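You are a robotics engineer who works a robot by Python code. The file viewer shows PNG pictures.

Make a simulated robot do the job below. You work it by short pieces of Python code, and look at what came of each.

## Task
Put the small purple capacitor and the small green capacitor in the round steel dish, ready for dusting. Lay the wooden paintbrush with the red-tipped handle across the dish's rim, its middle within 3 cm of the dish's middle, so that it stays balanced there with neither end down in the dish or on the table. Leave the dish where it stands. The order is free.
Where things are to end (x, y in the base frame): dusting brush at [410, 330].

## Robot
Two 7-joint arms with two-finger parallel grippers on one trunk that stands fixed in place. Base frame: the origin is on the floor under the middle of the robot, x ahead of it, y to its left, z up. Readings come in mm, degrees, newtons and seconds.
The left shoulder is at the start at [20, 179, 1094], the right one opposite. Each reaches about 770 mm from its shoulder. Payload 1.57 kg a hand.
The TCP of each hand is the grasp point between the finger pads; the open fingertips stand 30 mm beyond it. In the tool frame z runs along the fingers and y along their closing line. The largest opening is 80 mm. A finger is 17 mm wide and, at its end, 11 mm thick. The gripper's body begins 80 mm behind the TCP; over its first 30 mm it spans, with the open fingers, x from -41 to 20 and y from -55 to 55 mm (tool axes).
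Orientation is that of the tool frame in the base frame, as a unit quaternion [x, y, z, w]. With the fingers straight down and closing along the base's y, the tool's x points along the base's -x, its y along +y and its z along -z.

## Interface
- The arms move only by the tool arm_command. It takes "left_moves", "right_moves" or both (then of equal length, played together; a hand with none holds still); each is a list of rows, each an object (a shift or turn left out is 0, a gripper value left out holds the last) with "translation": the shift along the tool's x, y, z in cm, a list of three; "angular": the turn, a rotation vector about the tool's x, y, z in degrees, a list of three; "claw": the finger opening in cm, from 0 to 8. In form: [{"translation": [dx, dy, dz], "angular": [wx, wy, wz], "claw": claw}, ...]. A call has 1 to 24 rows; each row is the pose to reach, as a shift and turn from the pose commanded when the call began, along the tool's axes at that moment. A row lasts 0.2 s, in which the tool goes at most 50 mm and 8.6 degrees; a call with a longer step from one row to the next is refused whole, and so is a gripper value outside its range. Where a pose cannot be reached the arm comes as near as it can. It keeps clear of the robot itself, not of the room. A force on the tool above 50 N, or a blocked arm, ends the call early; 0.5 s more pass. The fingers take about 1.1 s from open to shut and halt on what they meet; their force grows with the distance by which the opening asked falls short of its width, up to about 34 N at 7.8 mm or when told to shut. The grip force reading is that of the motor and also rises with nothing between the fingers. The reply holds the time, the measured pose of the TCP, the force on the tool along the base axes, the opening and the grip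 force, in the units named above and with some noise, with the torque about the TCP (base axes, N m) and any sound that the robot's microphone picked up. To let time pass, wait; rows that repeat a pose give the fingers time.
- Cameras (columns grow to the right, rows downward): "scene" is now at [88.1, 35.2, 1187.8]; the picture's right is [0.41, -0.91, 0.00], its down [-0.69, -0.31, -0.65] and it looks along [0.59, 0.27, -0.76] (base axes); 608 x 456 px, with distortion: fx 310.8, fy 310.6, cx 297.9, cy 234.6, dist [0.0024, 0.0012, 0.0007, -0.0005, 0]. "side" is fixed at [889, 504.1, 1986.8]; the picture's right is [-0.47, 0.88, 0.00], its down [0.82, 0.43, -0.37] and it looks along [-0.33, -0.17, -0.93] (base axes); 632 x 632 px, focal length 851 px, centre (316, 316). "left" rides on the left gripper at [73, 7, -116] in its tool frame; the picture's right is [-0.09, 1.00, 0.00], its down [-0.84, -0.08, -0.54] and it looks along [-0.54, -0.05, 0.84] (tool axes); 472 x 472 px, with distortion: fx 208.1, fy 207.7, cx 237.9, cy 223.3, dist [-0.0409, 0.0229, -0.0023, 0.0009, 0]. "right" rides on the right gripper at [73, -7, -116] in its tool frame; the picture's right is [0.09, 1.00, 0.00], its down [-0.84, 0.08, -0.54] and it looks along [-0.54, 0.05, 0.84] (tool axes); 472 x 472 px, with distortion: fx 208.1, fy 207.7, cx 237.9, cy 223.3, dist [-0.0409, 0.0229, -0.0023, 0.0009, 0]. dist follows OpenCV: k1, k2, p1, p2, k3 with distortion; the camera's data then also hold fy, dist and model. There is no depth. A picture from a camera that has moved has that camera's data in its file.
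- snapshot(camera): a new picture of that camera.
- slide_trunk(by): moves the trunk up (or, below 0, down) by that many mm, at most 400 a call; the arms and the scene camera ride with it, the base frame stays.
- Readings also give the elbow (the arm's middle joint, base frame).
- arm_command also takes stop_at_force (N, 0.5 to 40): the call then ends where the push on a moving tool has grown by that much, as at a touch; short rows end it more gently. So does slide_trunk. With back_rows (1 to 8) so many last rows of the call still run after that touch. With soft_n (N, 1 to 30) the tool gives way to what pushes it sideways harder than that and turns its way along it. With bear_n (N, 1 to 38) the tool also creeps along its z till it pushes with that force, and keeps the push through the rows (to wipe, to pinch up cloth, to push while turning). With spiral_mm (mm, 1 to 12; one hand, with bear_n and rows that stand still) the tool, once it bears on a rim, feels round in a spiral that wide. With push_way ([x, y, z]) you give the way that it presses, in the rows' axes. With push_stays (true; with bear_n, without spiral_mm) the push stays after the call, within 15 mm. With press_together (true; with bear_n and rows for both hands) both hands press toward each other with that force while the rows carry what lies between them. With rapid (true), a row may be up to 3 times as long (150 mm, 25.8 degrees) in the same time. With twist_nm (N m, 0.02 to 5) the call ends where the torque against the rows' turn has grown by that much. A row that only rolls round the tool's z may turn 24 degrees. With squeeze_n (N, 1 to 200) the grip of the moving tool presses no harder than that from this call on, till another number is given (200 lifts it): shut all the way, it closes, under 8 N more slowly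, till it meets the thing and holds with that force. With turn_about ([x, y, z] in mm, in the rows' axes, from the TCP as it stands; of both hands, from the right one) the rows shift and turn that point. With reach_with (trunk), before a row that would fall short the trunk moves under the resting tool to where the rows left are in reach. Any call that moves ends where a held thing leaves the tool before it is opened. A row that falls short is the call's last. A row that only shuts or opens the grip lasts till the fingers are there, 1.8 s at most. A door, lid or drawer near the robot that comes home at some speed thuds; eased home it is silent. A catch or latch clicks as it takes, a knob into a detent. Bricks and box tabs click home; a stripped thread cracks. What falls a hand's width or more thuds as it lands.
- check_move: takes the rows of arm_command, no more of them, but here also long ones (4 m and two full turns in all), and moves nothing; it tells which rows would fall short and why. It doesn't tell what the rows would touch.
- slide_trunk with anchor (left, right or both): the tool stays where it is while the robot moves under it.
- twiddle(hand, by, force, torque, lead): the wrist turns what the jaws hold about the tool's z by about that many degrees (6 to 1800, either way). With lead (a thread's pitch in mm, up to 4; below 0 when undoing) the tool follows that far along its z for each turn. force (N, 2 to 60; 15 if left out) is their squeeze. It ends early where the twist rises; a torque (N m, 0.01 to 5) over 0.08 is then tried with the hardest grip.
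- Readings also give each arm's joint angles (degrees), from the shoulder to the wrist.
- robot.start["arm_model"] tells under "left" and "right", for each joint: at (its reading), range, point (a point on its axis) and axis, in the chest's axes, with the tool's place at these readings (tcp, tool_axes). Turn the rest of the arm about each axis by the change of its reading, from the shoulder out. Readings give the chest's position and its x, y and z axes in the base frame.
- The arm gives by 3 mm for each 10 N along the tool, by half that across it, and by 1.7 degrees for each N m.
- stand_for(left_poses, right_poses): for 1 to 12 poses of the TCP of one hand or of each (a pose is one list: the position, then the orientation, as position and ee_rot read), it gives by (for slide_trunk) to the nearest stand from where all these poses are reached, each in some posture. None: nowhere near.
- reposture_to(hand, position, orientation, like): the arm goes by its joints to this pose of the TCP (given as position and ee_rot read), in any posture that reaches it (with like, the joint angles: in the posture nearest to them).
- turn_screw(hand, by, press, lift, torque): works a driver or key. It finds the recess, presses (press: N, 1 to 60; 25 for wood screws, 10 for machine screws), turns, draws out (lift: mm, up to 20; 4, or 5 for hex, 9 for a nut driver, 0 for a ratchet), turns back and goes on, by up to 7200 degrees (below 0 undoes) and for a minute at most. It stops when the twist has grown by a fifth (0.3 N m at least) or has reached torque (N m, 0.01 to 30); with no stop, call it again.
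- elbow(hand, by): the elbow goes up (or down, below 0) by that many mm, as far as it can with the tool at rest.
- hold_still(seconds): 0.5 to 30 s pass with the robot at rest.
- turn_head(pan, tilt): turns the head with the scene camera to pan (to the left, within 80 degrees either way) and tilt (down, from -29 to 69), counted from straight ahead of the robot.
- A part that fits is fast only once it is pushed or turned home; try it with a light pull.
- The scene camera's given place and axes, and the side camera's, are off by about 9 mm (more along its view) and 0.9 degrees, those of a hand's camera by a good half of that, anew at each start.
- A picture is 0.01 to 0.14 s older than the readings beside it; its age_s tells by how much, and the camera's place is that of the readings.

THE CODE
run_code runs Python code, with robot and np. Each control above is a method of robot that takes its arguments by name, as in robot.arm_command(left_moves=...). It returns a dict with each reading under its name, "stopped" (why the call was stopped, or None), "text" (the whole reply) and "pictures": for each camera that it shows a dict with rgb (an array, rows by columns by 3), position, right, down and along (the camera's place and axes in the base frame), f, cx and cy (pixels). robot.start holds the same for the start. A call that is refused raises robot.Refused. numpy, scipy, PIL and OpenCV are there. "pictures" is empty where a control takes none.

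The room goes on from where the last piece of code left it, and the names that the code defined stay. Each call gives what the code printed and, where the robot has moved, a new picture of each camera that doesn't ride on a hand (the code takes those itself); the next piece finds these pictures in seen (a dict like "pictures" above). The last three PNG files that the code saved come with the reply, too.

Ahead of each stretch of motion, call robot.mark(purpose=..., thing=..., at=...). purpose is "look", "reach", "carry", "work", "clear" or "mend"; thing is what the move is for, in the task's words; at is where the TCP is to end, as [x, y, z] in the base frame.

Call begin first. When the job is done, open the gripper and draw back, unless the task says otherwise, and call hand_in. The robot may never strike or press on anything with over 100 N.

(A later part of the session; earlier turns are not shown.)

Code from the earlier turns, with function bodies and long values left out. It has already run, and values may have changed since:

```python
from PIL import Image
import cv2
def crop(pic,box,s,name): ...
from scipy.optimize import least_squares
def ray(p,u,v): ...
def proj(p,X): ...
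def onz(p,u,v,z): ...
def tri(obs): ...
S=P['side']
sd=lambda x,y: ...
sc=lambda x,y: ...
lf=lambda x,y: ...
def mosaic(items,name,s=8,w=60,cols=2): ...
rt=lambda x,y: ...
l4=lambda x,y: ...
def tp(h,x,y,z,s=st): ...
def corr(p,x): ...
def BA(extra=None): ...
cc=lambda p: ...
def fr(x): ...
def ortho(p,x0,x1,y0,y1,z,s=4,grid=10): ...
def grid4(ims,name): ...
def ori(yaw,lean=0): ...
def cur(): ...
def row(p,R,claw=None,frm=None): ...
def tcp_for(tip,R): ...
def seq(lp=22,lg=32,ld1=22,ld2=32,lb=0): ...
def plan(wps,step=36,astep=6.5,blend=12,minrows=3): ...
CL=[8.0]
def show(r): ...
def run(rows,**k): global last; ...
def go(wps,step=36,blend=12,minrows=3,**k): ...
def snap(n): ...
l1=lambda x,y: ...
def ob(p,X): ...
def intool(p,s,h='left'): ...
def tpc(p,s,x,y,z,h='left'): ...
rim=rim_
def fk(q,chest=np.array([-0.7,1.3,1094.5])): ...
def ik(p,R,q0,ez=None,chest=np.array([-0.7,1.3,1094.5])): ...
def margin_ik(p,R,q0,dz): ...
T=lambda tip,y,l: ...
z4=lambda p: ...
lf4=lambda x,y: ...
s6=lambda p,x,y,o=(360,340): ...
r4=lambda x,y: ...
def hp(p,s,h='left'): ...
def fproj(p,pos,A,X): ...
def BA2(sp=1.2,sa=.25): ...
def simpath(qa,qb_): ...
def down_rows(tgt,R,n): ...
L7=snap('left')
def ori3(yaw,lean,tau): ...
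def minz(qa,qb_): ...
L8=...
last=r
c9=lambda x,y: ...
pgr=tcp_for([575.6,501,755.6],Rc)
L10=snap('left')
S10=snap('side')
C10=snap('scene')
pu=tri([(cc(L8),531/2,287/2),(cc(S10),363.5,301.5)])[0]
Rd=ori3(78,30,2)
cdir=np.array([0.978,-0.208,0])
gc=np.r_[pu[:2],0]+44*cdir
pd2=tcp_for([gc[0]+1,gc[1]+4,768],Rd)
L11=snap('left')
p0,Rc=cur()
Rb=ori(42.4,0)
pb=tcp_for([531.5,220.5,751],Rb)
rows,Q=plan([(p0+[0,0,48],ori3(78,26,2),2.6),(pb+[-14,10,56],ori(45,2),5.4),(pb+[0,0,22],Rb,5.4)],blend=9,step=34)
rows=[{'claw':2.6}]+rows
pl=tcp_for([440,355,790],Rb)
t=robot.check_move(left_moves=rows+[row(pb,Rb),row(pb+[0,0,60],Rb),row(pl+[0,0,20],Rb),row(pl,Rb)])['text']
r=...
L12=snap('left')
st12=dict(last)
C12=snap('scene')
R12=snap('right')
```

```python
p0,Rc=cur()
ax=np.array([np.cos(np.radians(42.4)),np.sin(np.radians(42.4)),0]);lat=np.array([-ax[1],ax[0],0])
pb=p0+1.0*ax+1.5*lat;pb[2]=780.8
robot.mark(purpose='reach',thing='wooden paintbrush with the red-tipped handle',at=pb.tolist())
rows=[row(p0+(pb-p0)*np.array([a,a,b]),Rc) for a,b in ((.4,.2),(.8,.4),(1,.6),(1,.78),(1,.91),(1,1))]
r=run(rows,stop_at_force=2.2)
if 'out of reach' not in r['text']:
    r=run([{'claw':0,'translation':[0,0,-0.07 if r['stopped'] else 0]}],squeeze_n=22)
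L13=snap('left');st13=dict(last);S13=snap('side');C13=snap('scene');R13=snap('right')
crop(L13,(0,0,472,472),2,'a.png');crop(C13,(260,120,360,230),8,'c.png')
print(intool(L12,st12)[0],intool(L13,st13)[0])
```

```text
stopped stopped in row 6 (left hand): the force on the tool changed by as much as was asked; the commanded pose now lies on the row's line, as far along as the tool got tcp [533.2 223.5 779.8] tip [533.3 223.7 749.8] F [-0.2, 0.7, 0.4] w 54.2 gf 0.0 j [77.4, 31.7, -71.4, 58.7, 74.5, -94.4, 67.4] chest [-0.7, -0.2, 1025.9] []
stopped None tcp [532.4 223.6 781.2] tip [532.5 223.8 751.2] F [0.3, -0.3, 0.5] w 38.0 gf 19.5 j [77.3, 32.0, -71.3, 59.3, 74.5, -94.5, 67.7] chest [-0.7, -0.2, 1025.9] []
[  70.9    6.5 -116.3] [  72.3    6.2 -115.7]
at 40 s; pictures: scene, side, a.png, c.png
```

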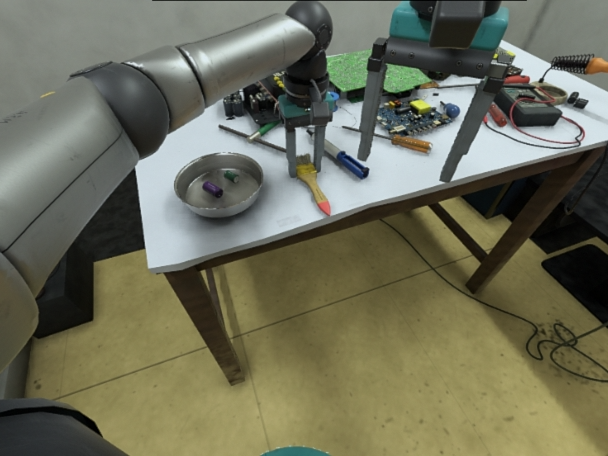

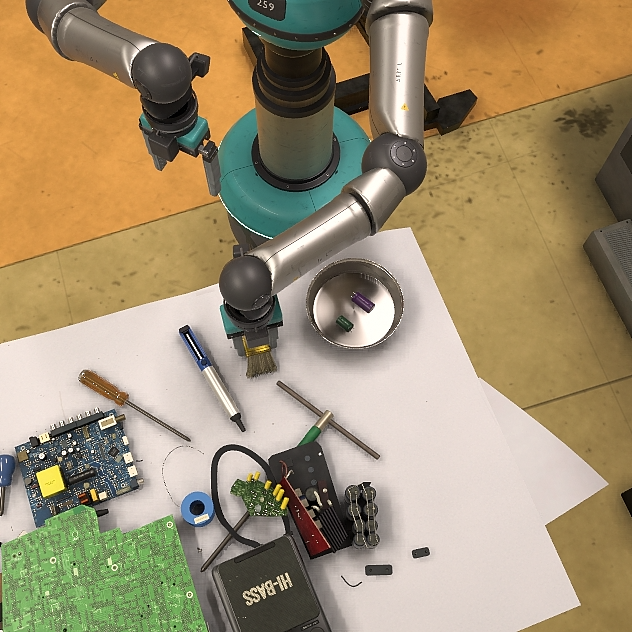

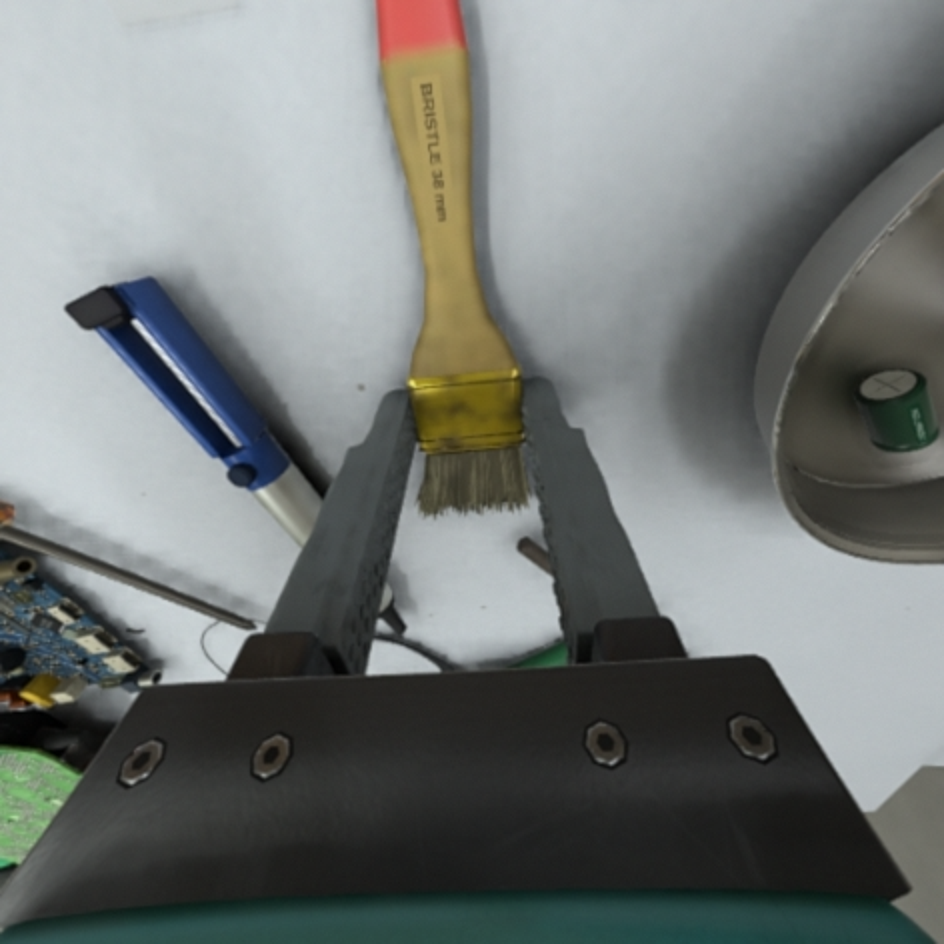

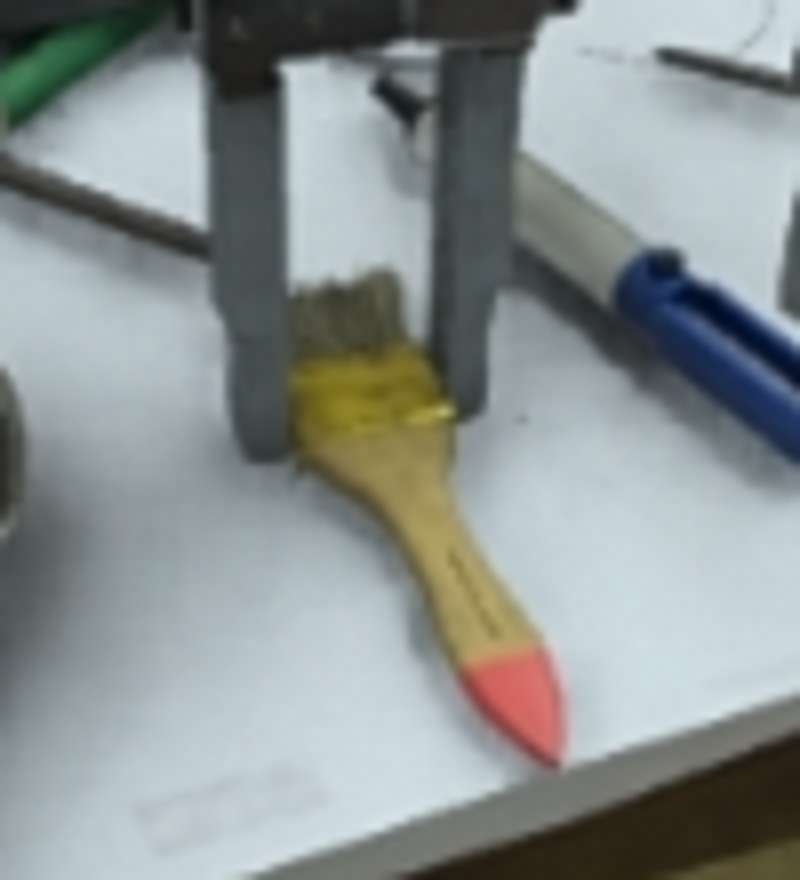

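```python
rim+=[(L7,x/2-.25,y/2-.25) for x,y in ((147,345),(639,400),(370,145),(215,197),(560,222),(240,520),(600,500),(460,580))]+[(L8,x/2-.25,y/2-.25) for x,y in ((354,245),(664,255),(500,77),(490,414))]
s=least_squares(fr,[410,330,790,75],loss='soft_l1');print('rim',s.x,s.fun);dish=s.x
tipb=onz(cc(C13),260+558.5/8-.5,120+767.5/8-.5,753.7);endb=onz(cc(L13),474/2,512/2,757);print(tipb,endb,np.linalg.norm(endb-tipb))
midb=(tipb+endb)/2;print(midb)
p0,Rc=cur()
pl=p0+np.r_[dish[:2]-midb[:2],dish[2]-750];print(pl)
assert np.linalg.norm(pl-[439,358,822])<6
robot.mark(purpose='carry',thing='wooden paintbrush with the red-tipped handle',at=pl.tolist())
r=go([(p0+[0,0,66],Rc,None),(pl+[0,0,22],Rc,None),(pl+[0,0,7],Rc,None)],blend=10,step=28)
L14=snap('left');st14=dict(last);S14=snap('side');C14=snap('scene');R14=snap('right')
crop(L14,(0,0,472,472),2,'a.png');crop(C14,(160,120,290,230),7,'c.png');crop(R14,(350,110,472,250),7,'b.png')
```

```text
rim [410.9 328.6 791.3  73.8] [-0.3  1.4  0.3  1.6  0.4 -0.2  0.9  0.6  0.5 -0.1  0.2  0.9  0.4  0.2
  0.2  0.8 -4.5  2.7 -7.2 -0.6 -0.4  3.2 -1.8 -0.8  0.1  0.1  2.8 -1.7
 -2.7 -1.7  0.4  0.2 -0.4 -0.1 -0.6  0.2 -0.1 -0.1 -1.   0.1 -1.   0. ]
[439.1 137.  753.7] [571.  254.4 757. ] 176.6298084448651
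[505.1 195.7 755.4]
[438.3 356.4 822.5]
stopped None tcp [438.4 358.6 827.7] tip [438.4 358.6 797.7] F [0.2, -1.0, -1.2] w 38.0 gf 19.1 j [75.7, 61.4, -66.5, 83.6, 82.0, -100.0, 62.9] chest [-0.6, -0.2, 1026.0] []
at 43 s; pictures: scene, side, a.png, c.png, b.png
```

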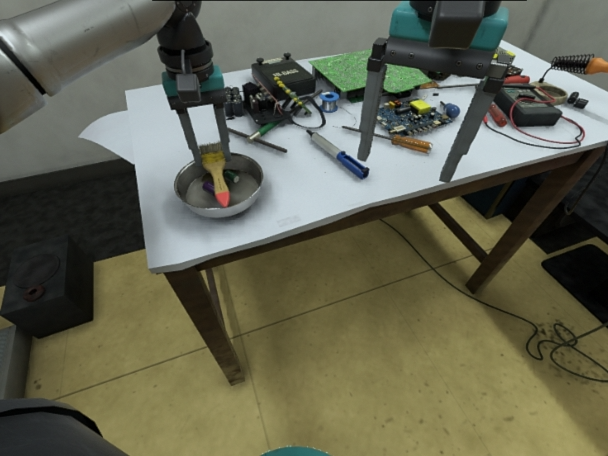

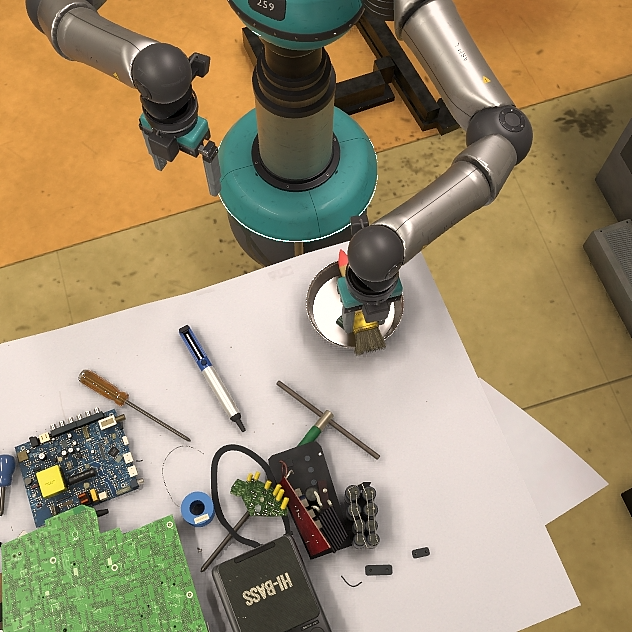

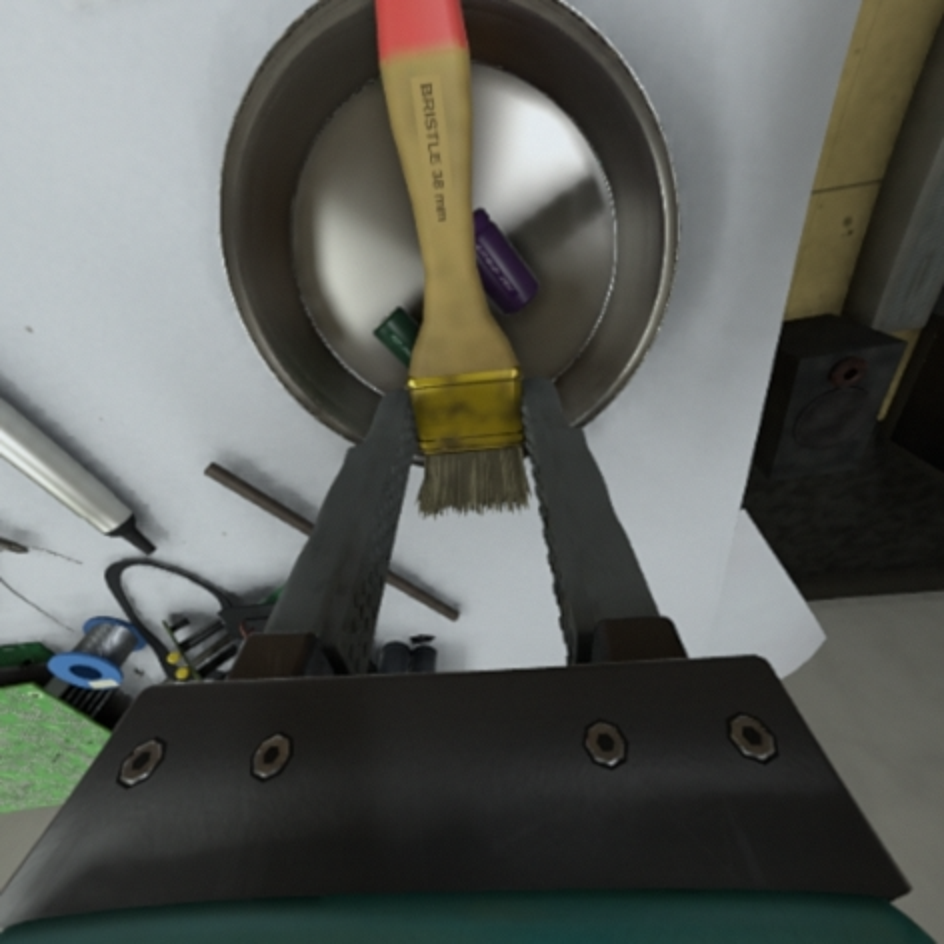

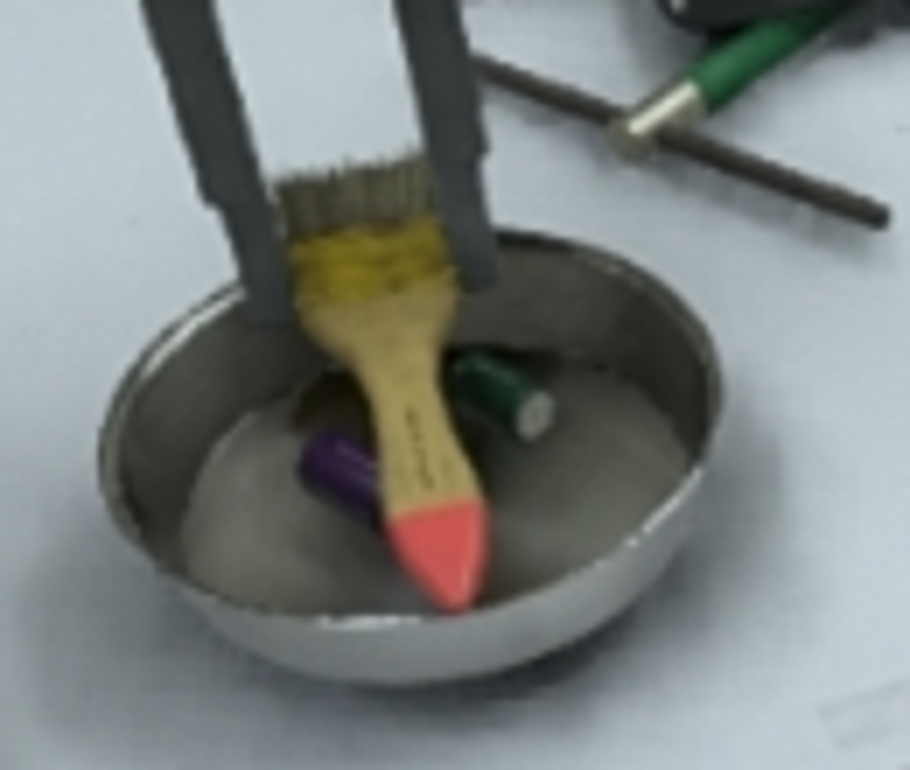

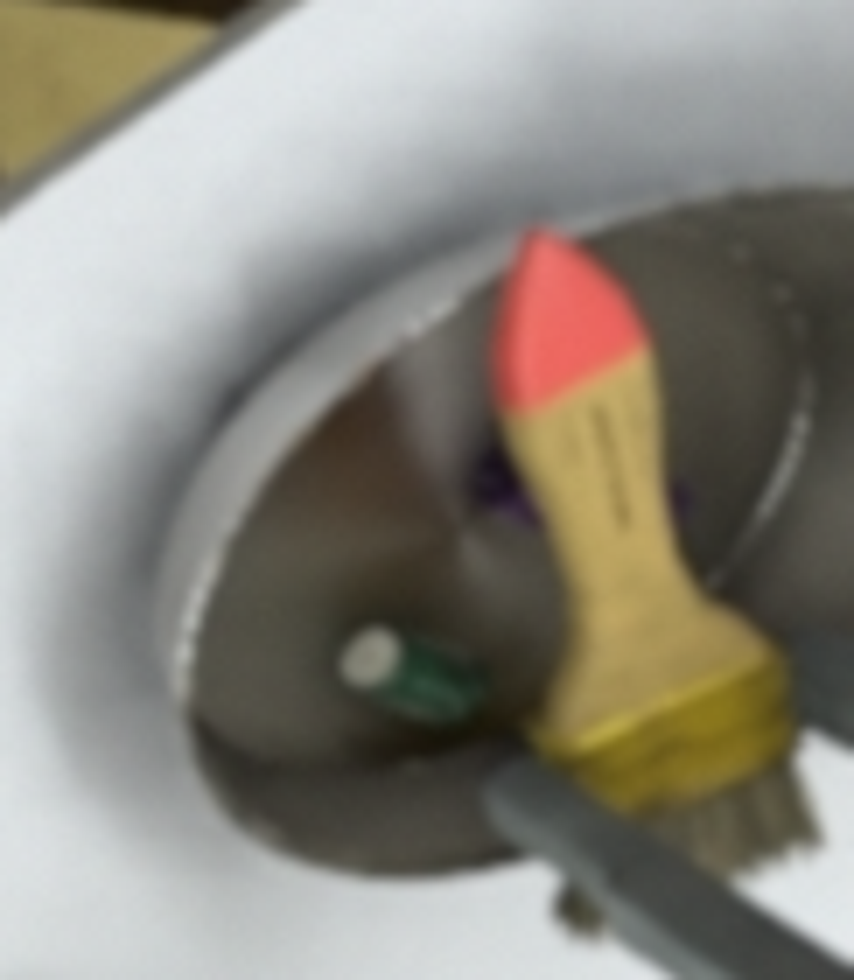

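```python
crop(S14,(295,235,420,365),8,'a.png')
a=ortho(cc(S14),320,500,240,420,802,5)
cv2.circle(a,(int((420-dish[1])*5),int((500-dish[0])*5)),int(dish[3]*5),(0,200,255),1)
Image.fromarray(a).save('b.png')
t,e=tri([(cc(C14),160+459.5/7-.5,120+608.5/7-.5),(cc(R14),350+537.5/7-.5,110+230.5/7-.5),(cc(S14),341.7,250)]);print(t,e,np.linalg.norm(t[:2]-dish[:2]))
e_=onz(cc(L14),237,256,804);print(e_,np.linalg.norm(e_[:2]-dish[:2]))
```

```text
[347.1 273.3 801.4] [0.8, 0.8, 0.4] 84.45629440315597
[476.  389.2 804. ] 88.94621124089004
at 43 s; pictures: a.png, b.png
```

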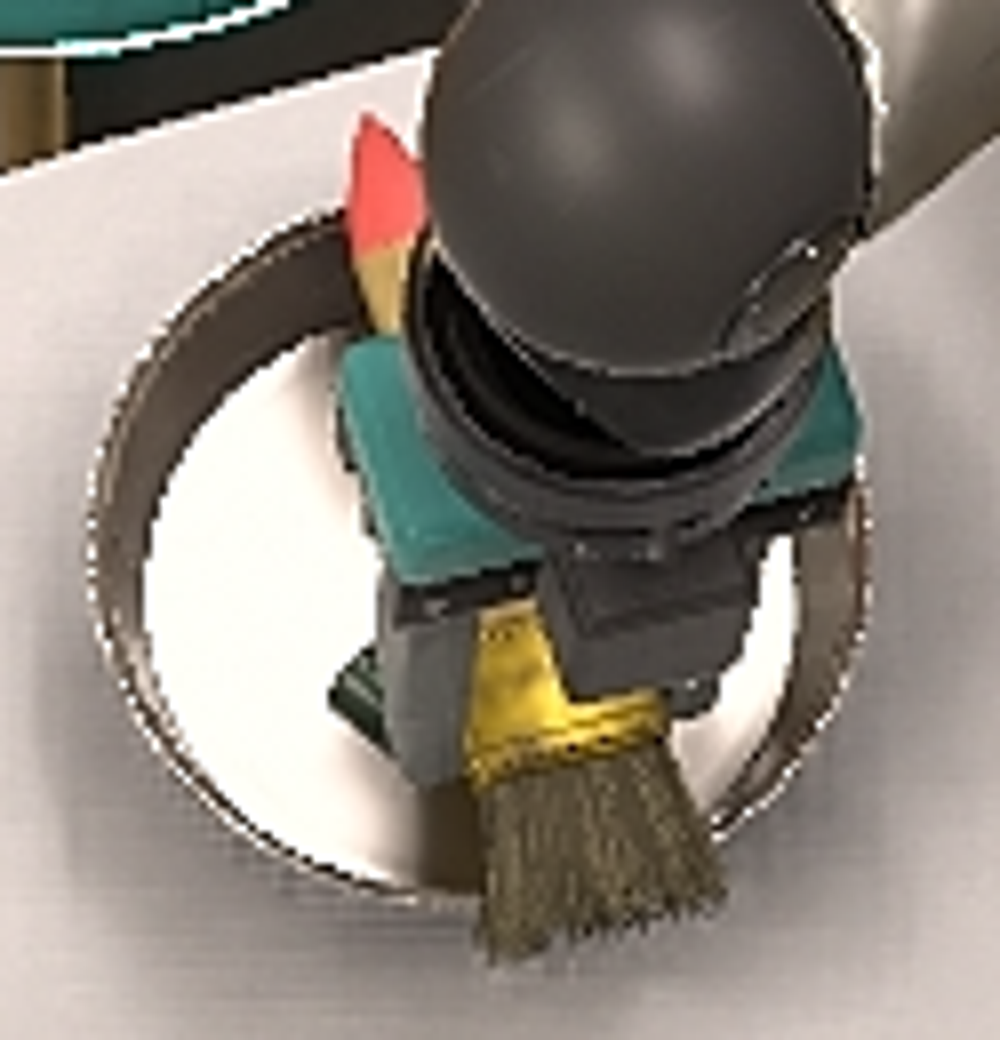

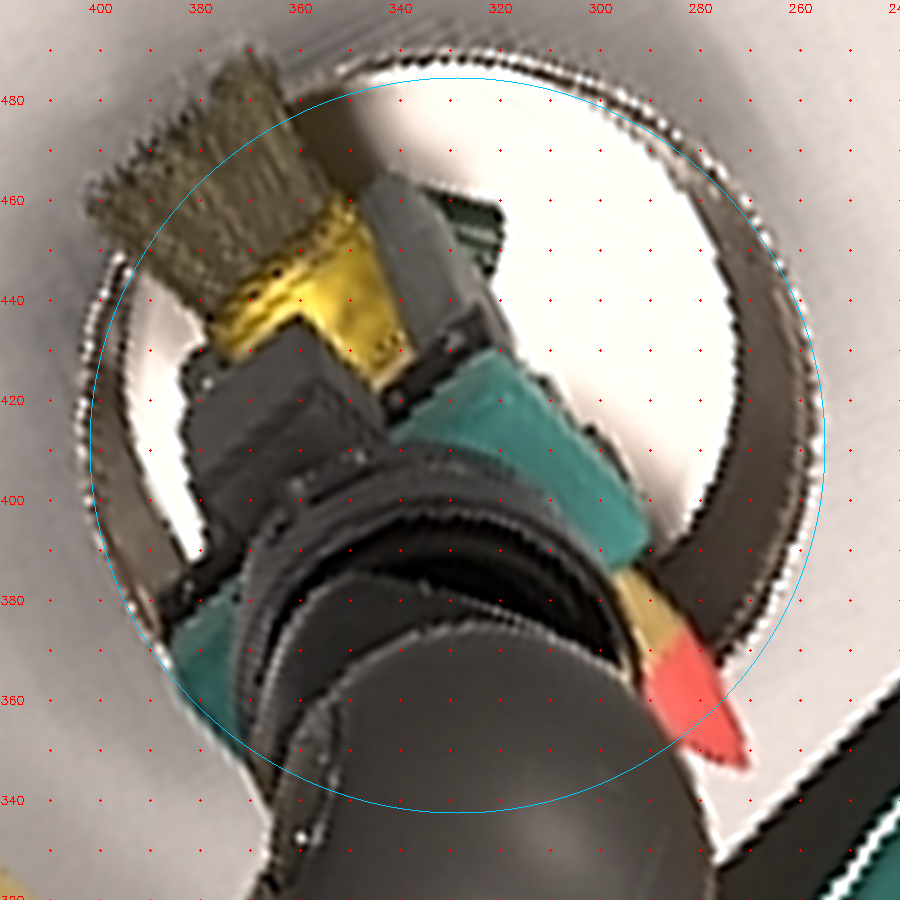

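```python
p0,Rc=cur()
robot.mark(purpose='carry',thing='wooden paintbrush with the red-tipped handle',at=(p0+[0,0,-7]).tolist())
r=run(down_rows(p0+[-0.3,-0.3,-11],Rc,8),stop_at_force=2.0)
L15=snap('left');st15=dict(last);S15=snap('side');C15=snap('scene');R15=snap('right')
crop(L15,(0,0,472,472),2,'a.png');crop(C15,(160,120,290,230),7,'c.png');crop(R15,(350,110,472,250),7,'b.png')
```

```text
stopped stopped in row 8 (left hand): the force on the tool changed by as much as was asked; the commanded pose now lies on the row's line, as far along as the tool got tcp [437.4 357.4 820.8] tip [437.4 357.4 790.8] F [1.0, 0.2, 0.4] w 38.0 gf 19.8 j [74.7, 61.5, -66.6, 83.9, 81.7, -99.1, 63.1] chest [-0.7, -0.2, 1026.0] []
at 45 s; pictures: scene, side, a.png, c.png, b.png
```

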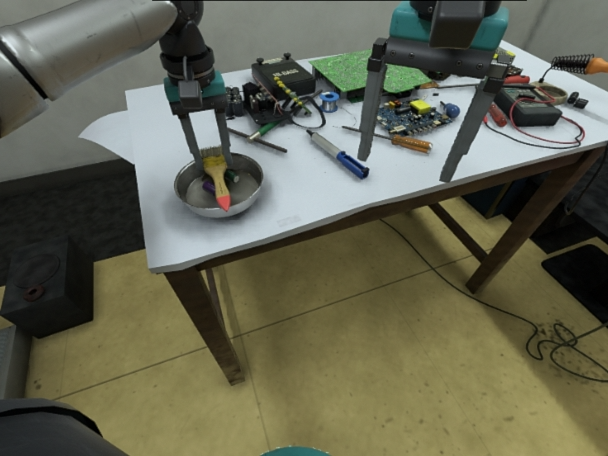

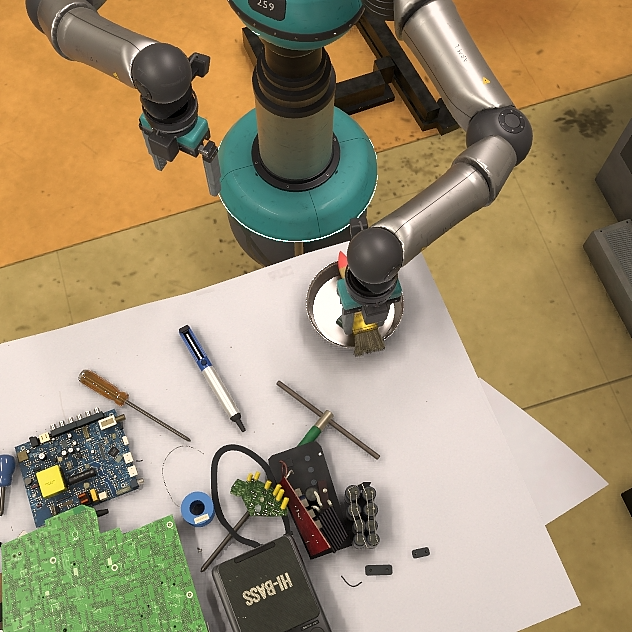

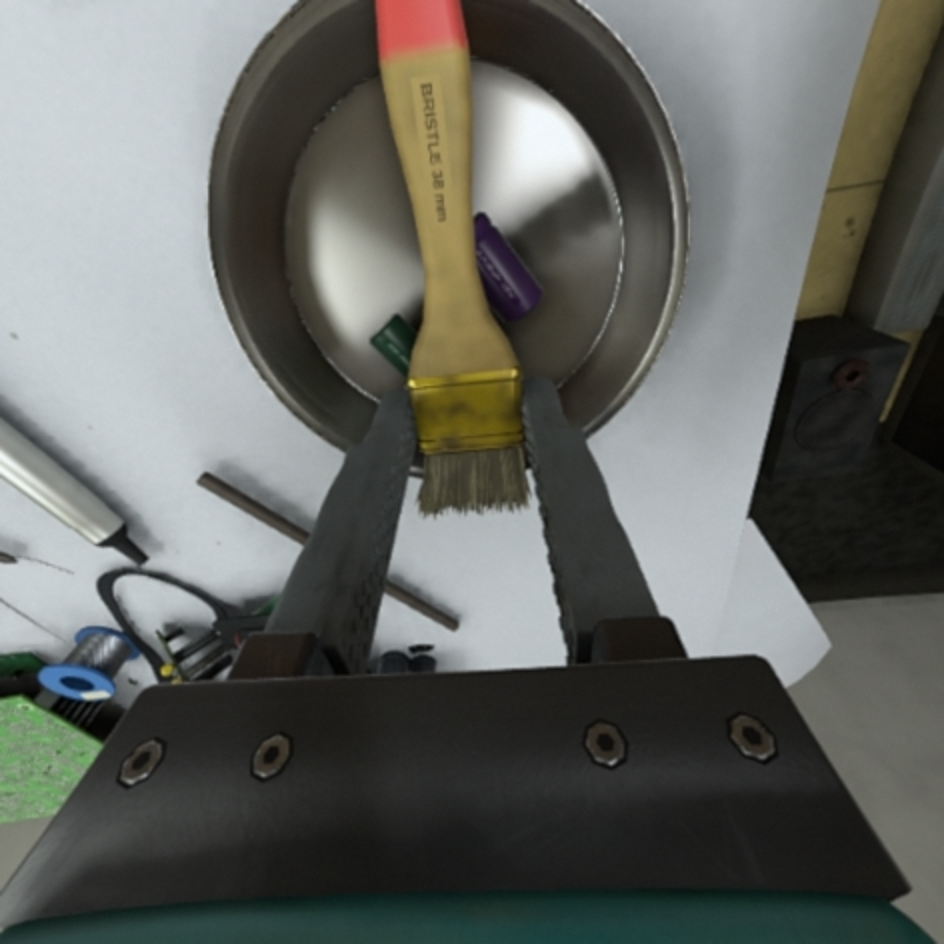

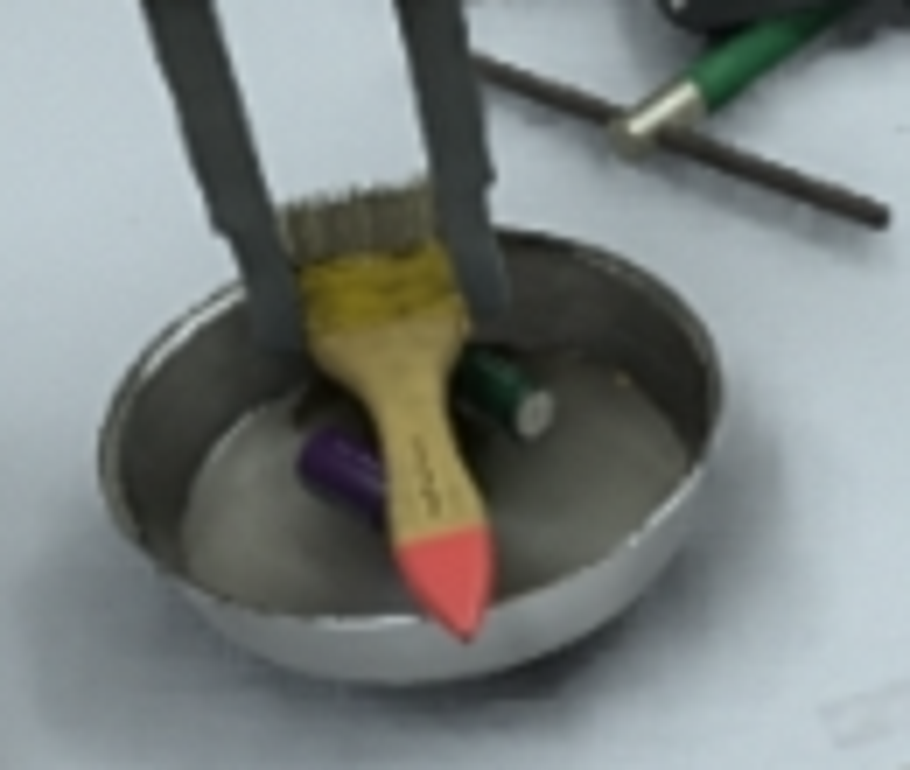

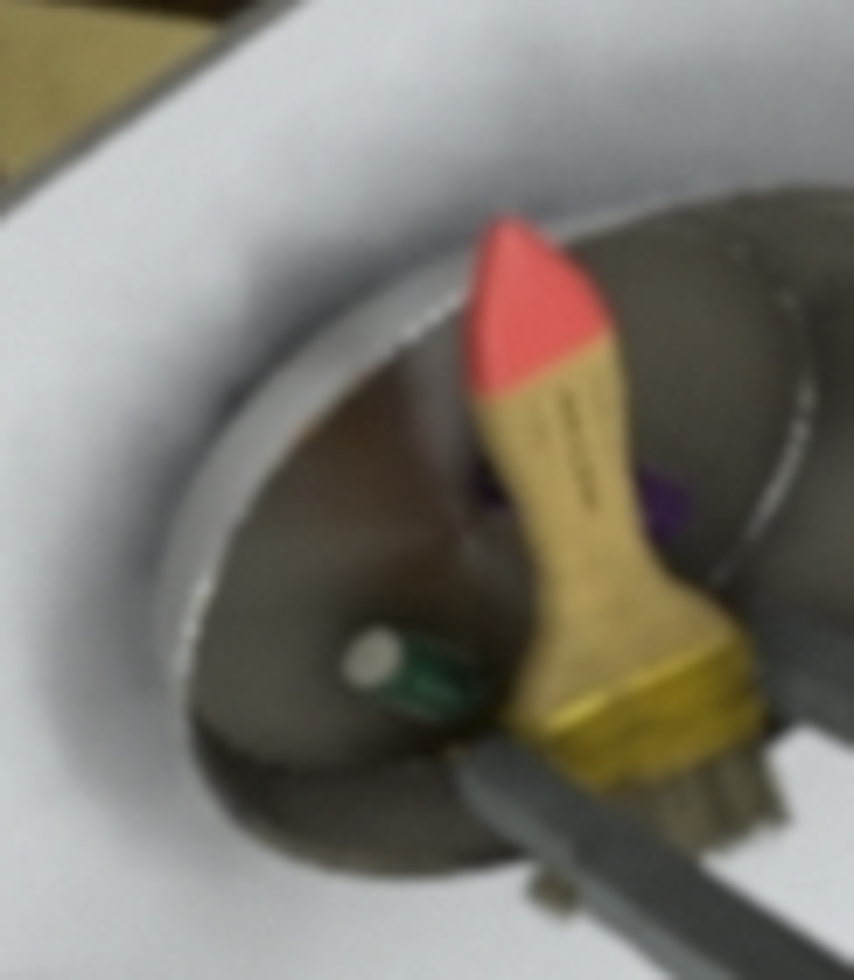

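```python
p0,Rc=cur()
Re=ori3(35,0,8);pe=np.array([385,455,930.])
robot.mark(purpose='clear',thing='wooden paintbrush with the red-tipped handle',at=pe.tolist())
CL[0]=5.6
rows,Q=plan([(p0+[0,0,55],Rc,5.6),(pe,Re,8.0)],blend=10,step=32)
rows=[{'claw':5.6}]+rows
t=robot.check_move(left_moves=rows)['text'];print(t)
if 'every row' in t:
    r=run(rows);print(r['text'][-150:])
L16=snap('left');S16=snap('side');C16=snap('scene');R16=snap('right')
crop(C16,(160,120,290,230),7,'c.png');crop(R16,(350,110,472,250),7,'b.png')
a=ortho(cc(S16),320,500,240,420,793,5)
cv2.circle(a,(int((420-dish[1])*5),int((500-dish[0])*5)),int(dish[3]*5),(0,200,255),1)
Image.fromarray(a).save('a.png')
```

```text
every row is in reach
stopped None tcp [386.3 456.5 931.7] tip [388.7 452.9 902. ] F [0.0, -0.3, 0.0] w 78.3 gf 0.2 j [83.5, 74.1, -57.3, 76.4, 88.7, -110.4, 37.6] chest [-0.7, -0.3, 1026.0] []
492.0]
chest position: [-0.7, -0.3, 1026.0]
chest axes: [[1.0, 0.0, -0.0001], [0.0, 1.0, 0.0001], [0.0001, -0.0001, 1.0]]
head pan, tilt: [24.3, 49.6]
at 48 s; pictures: scene, side, c.png, b.png, a.png
```

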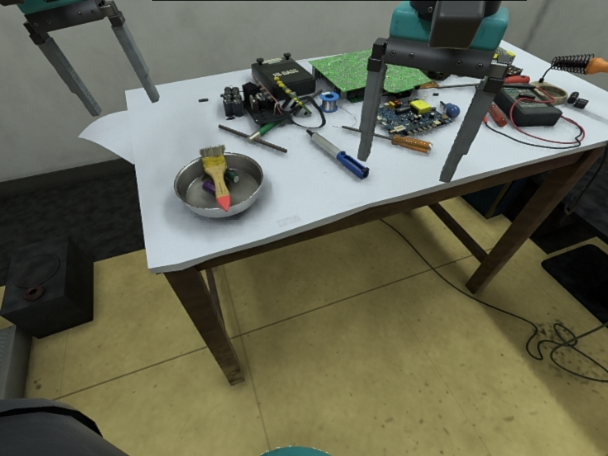

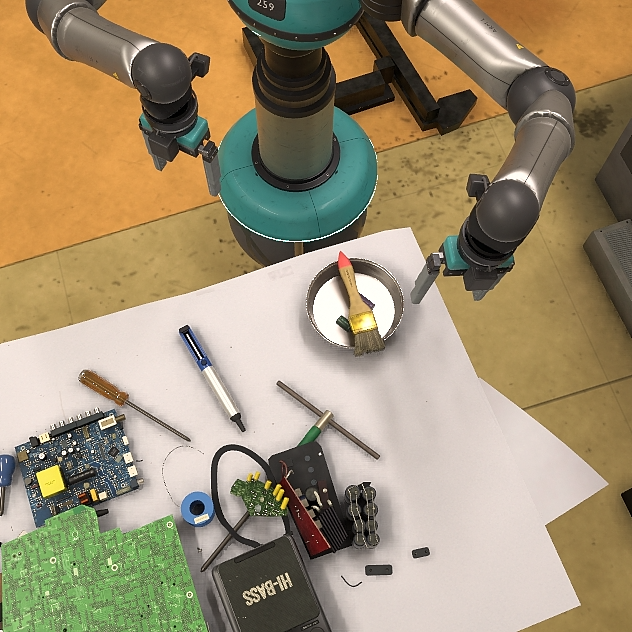

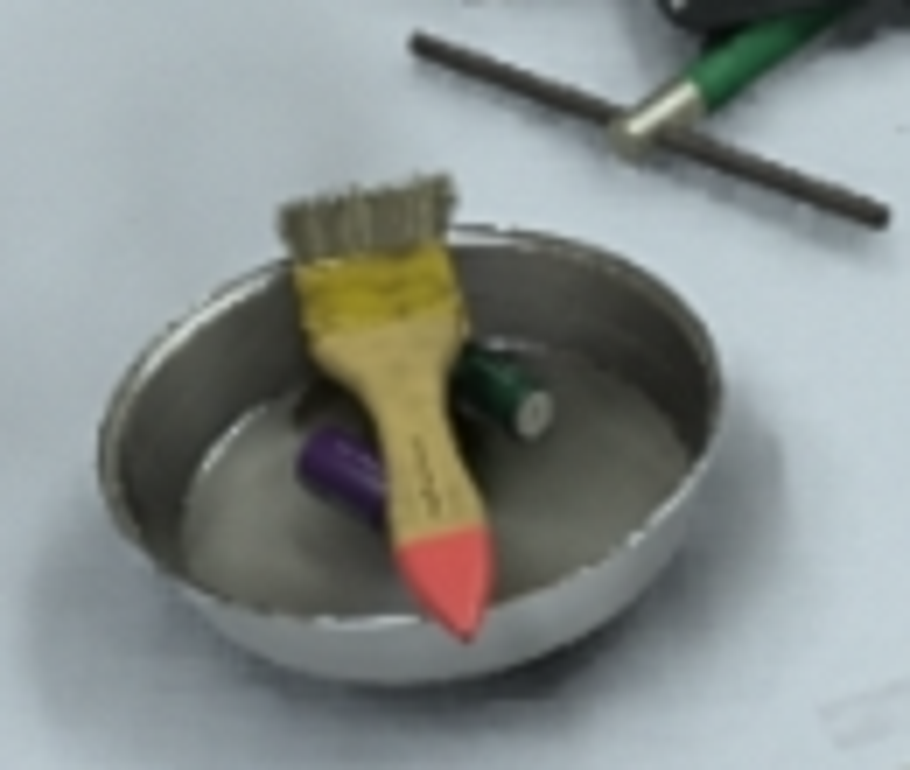

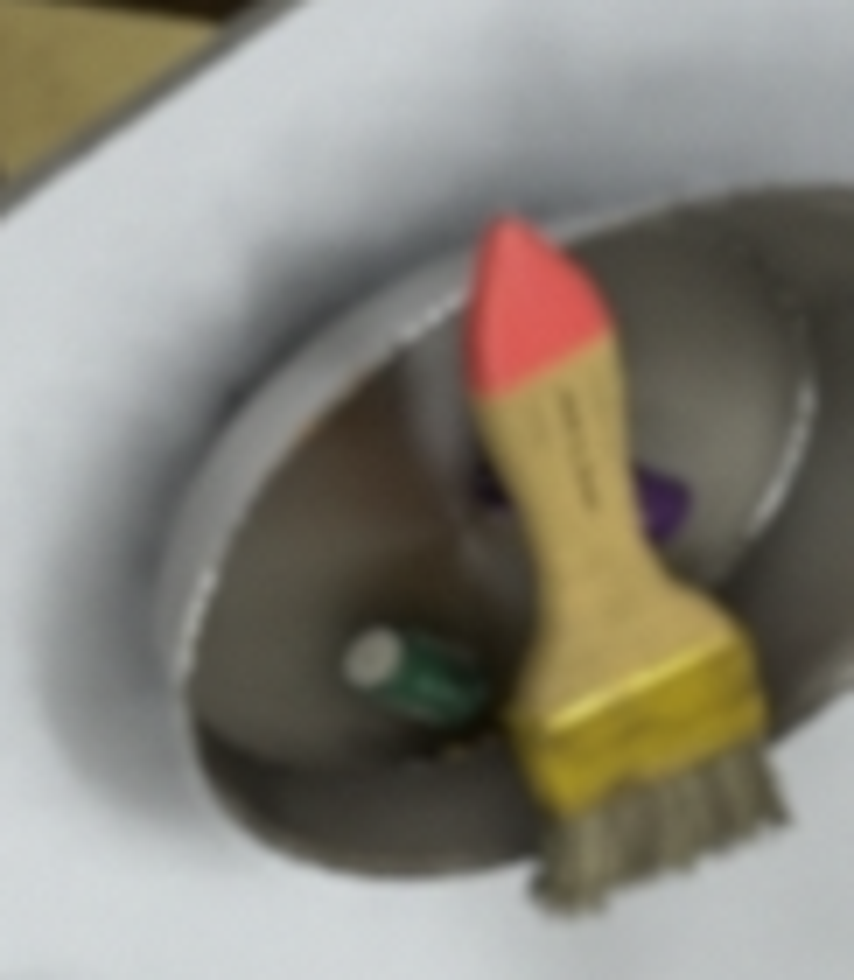

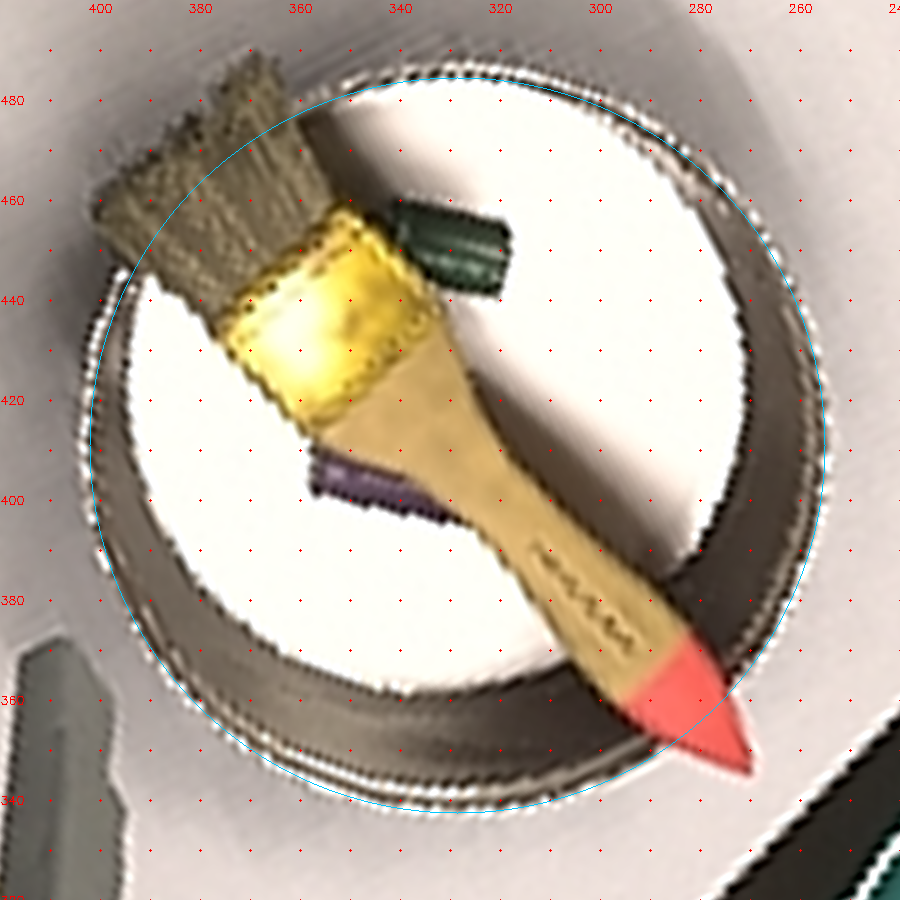

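Request:
hand_in()

```text
Handed in.
```

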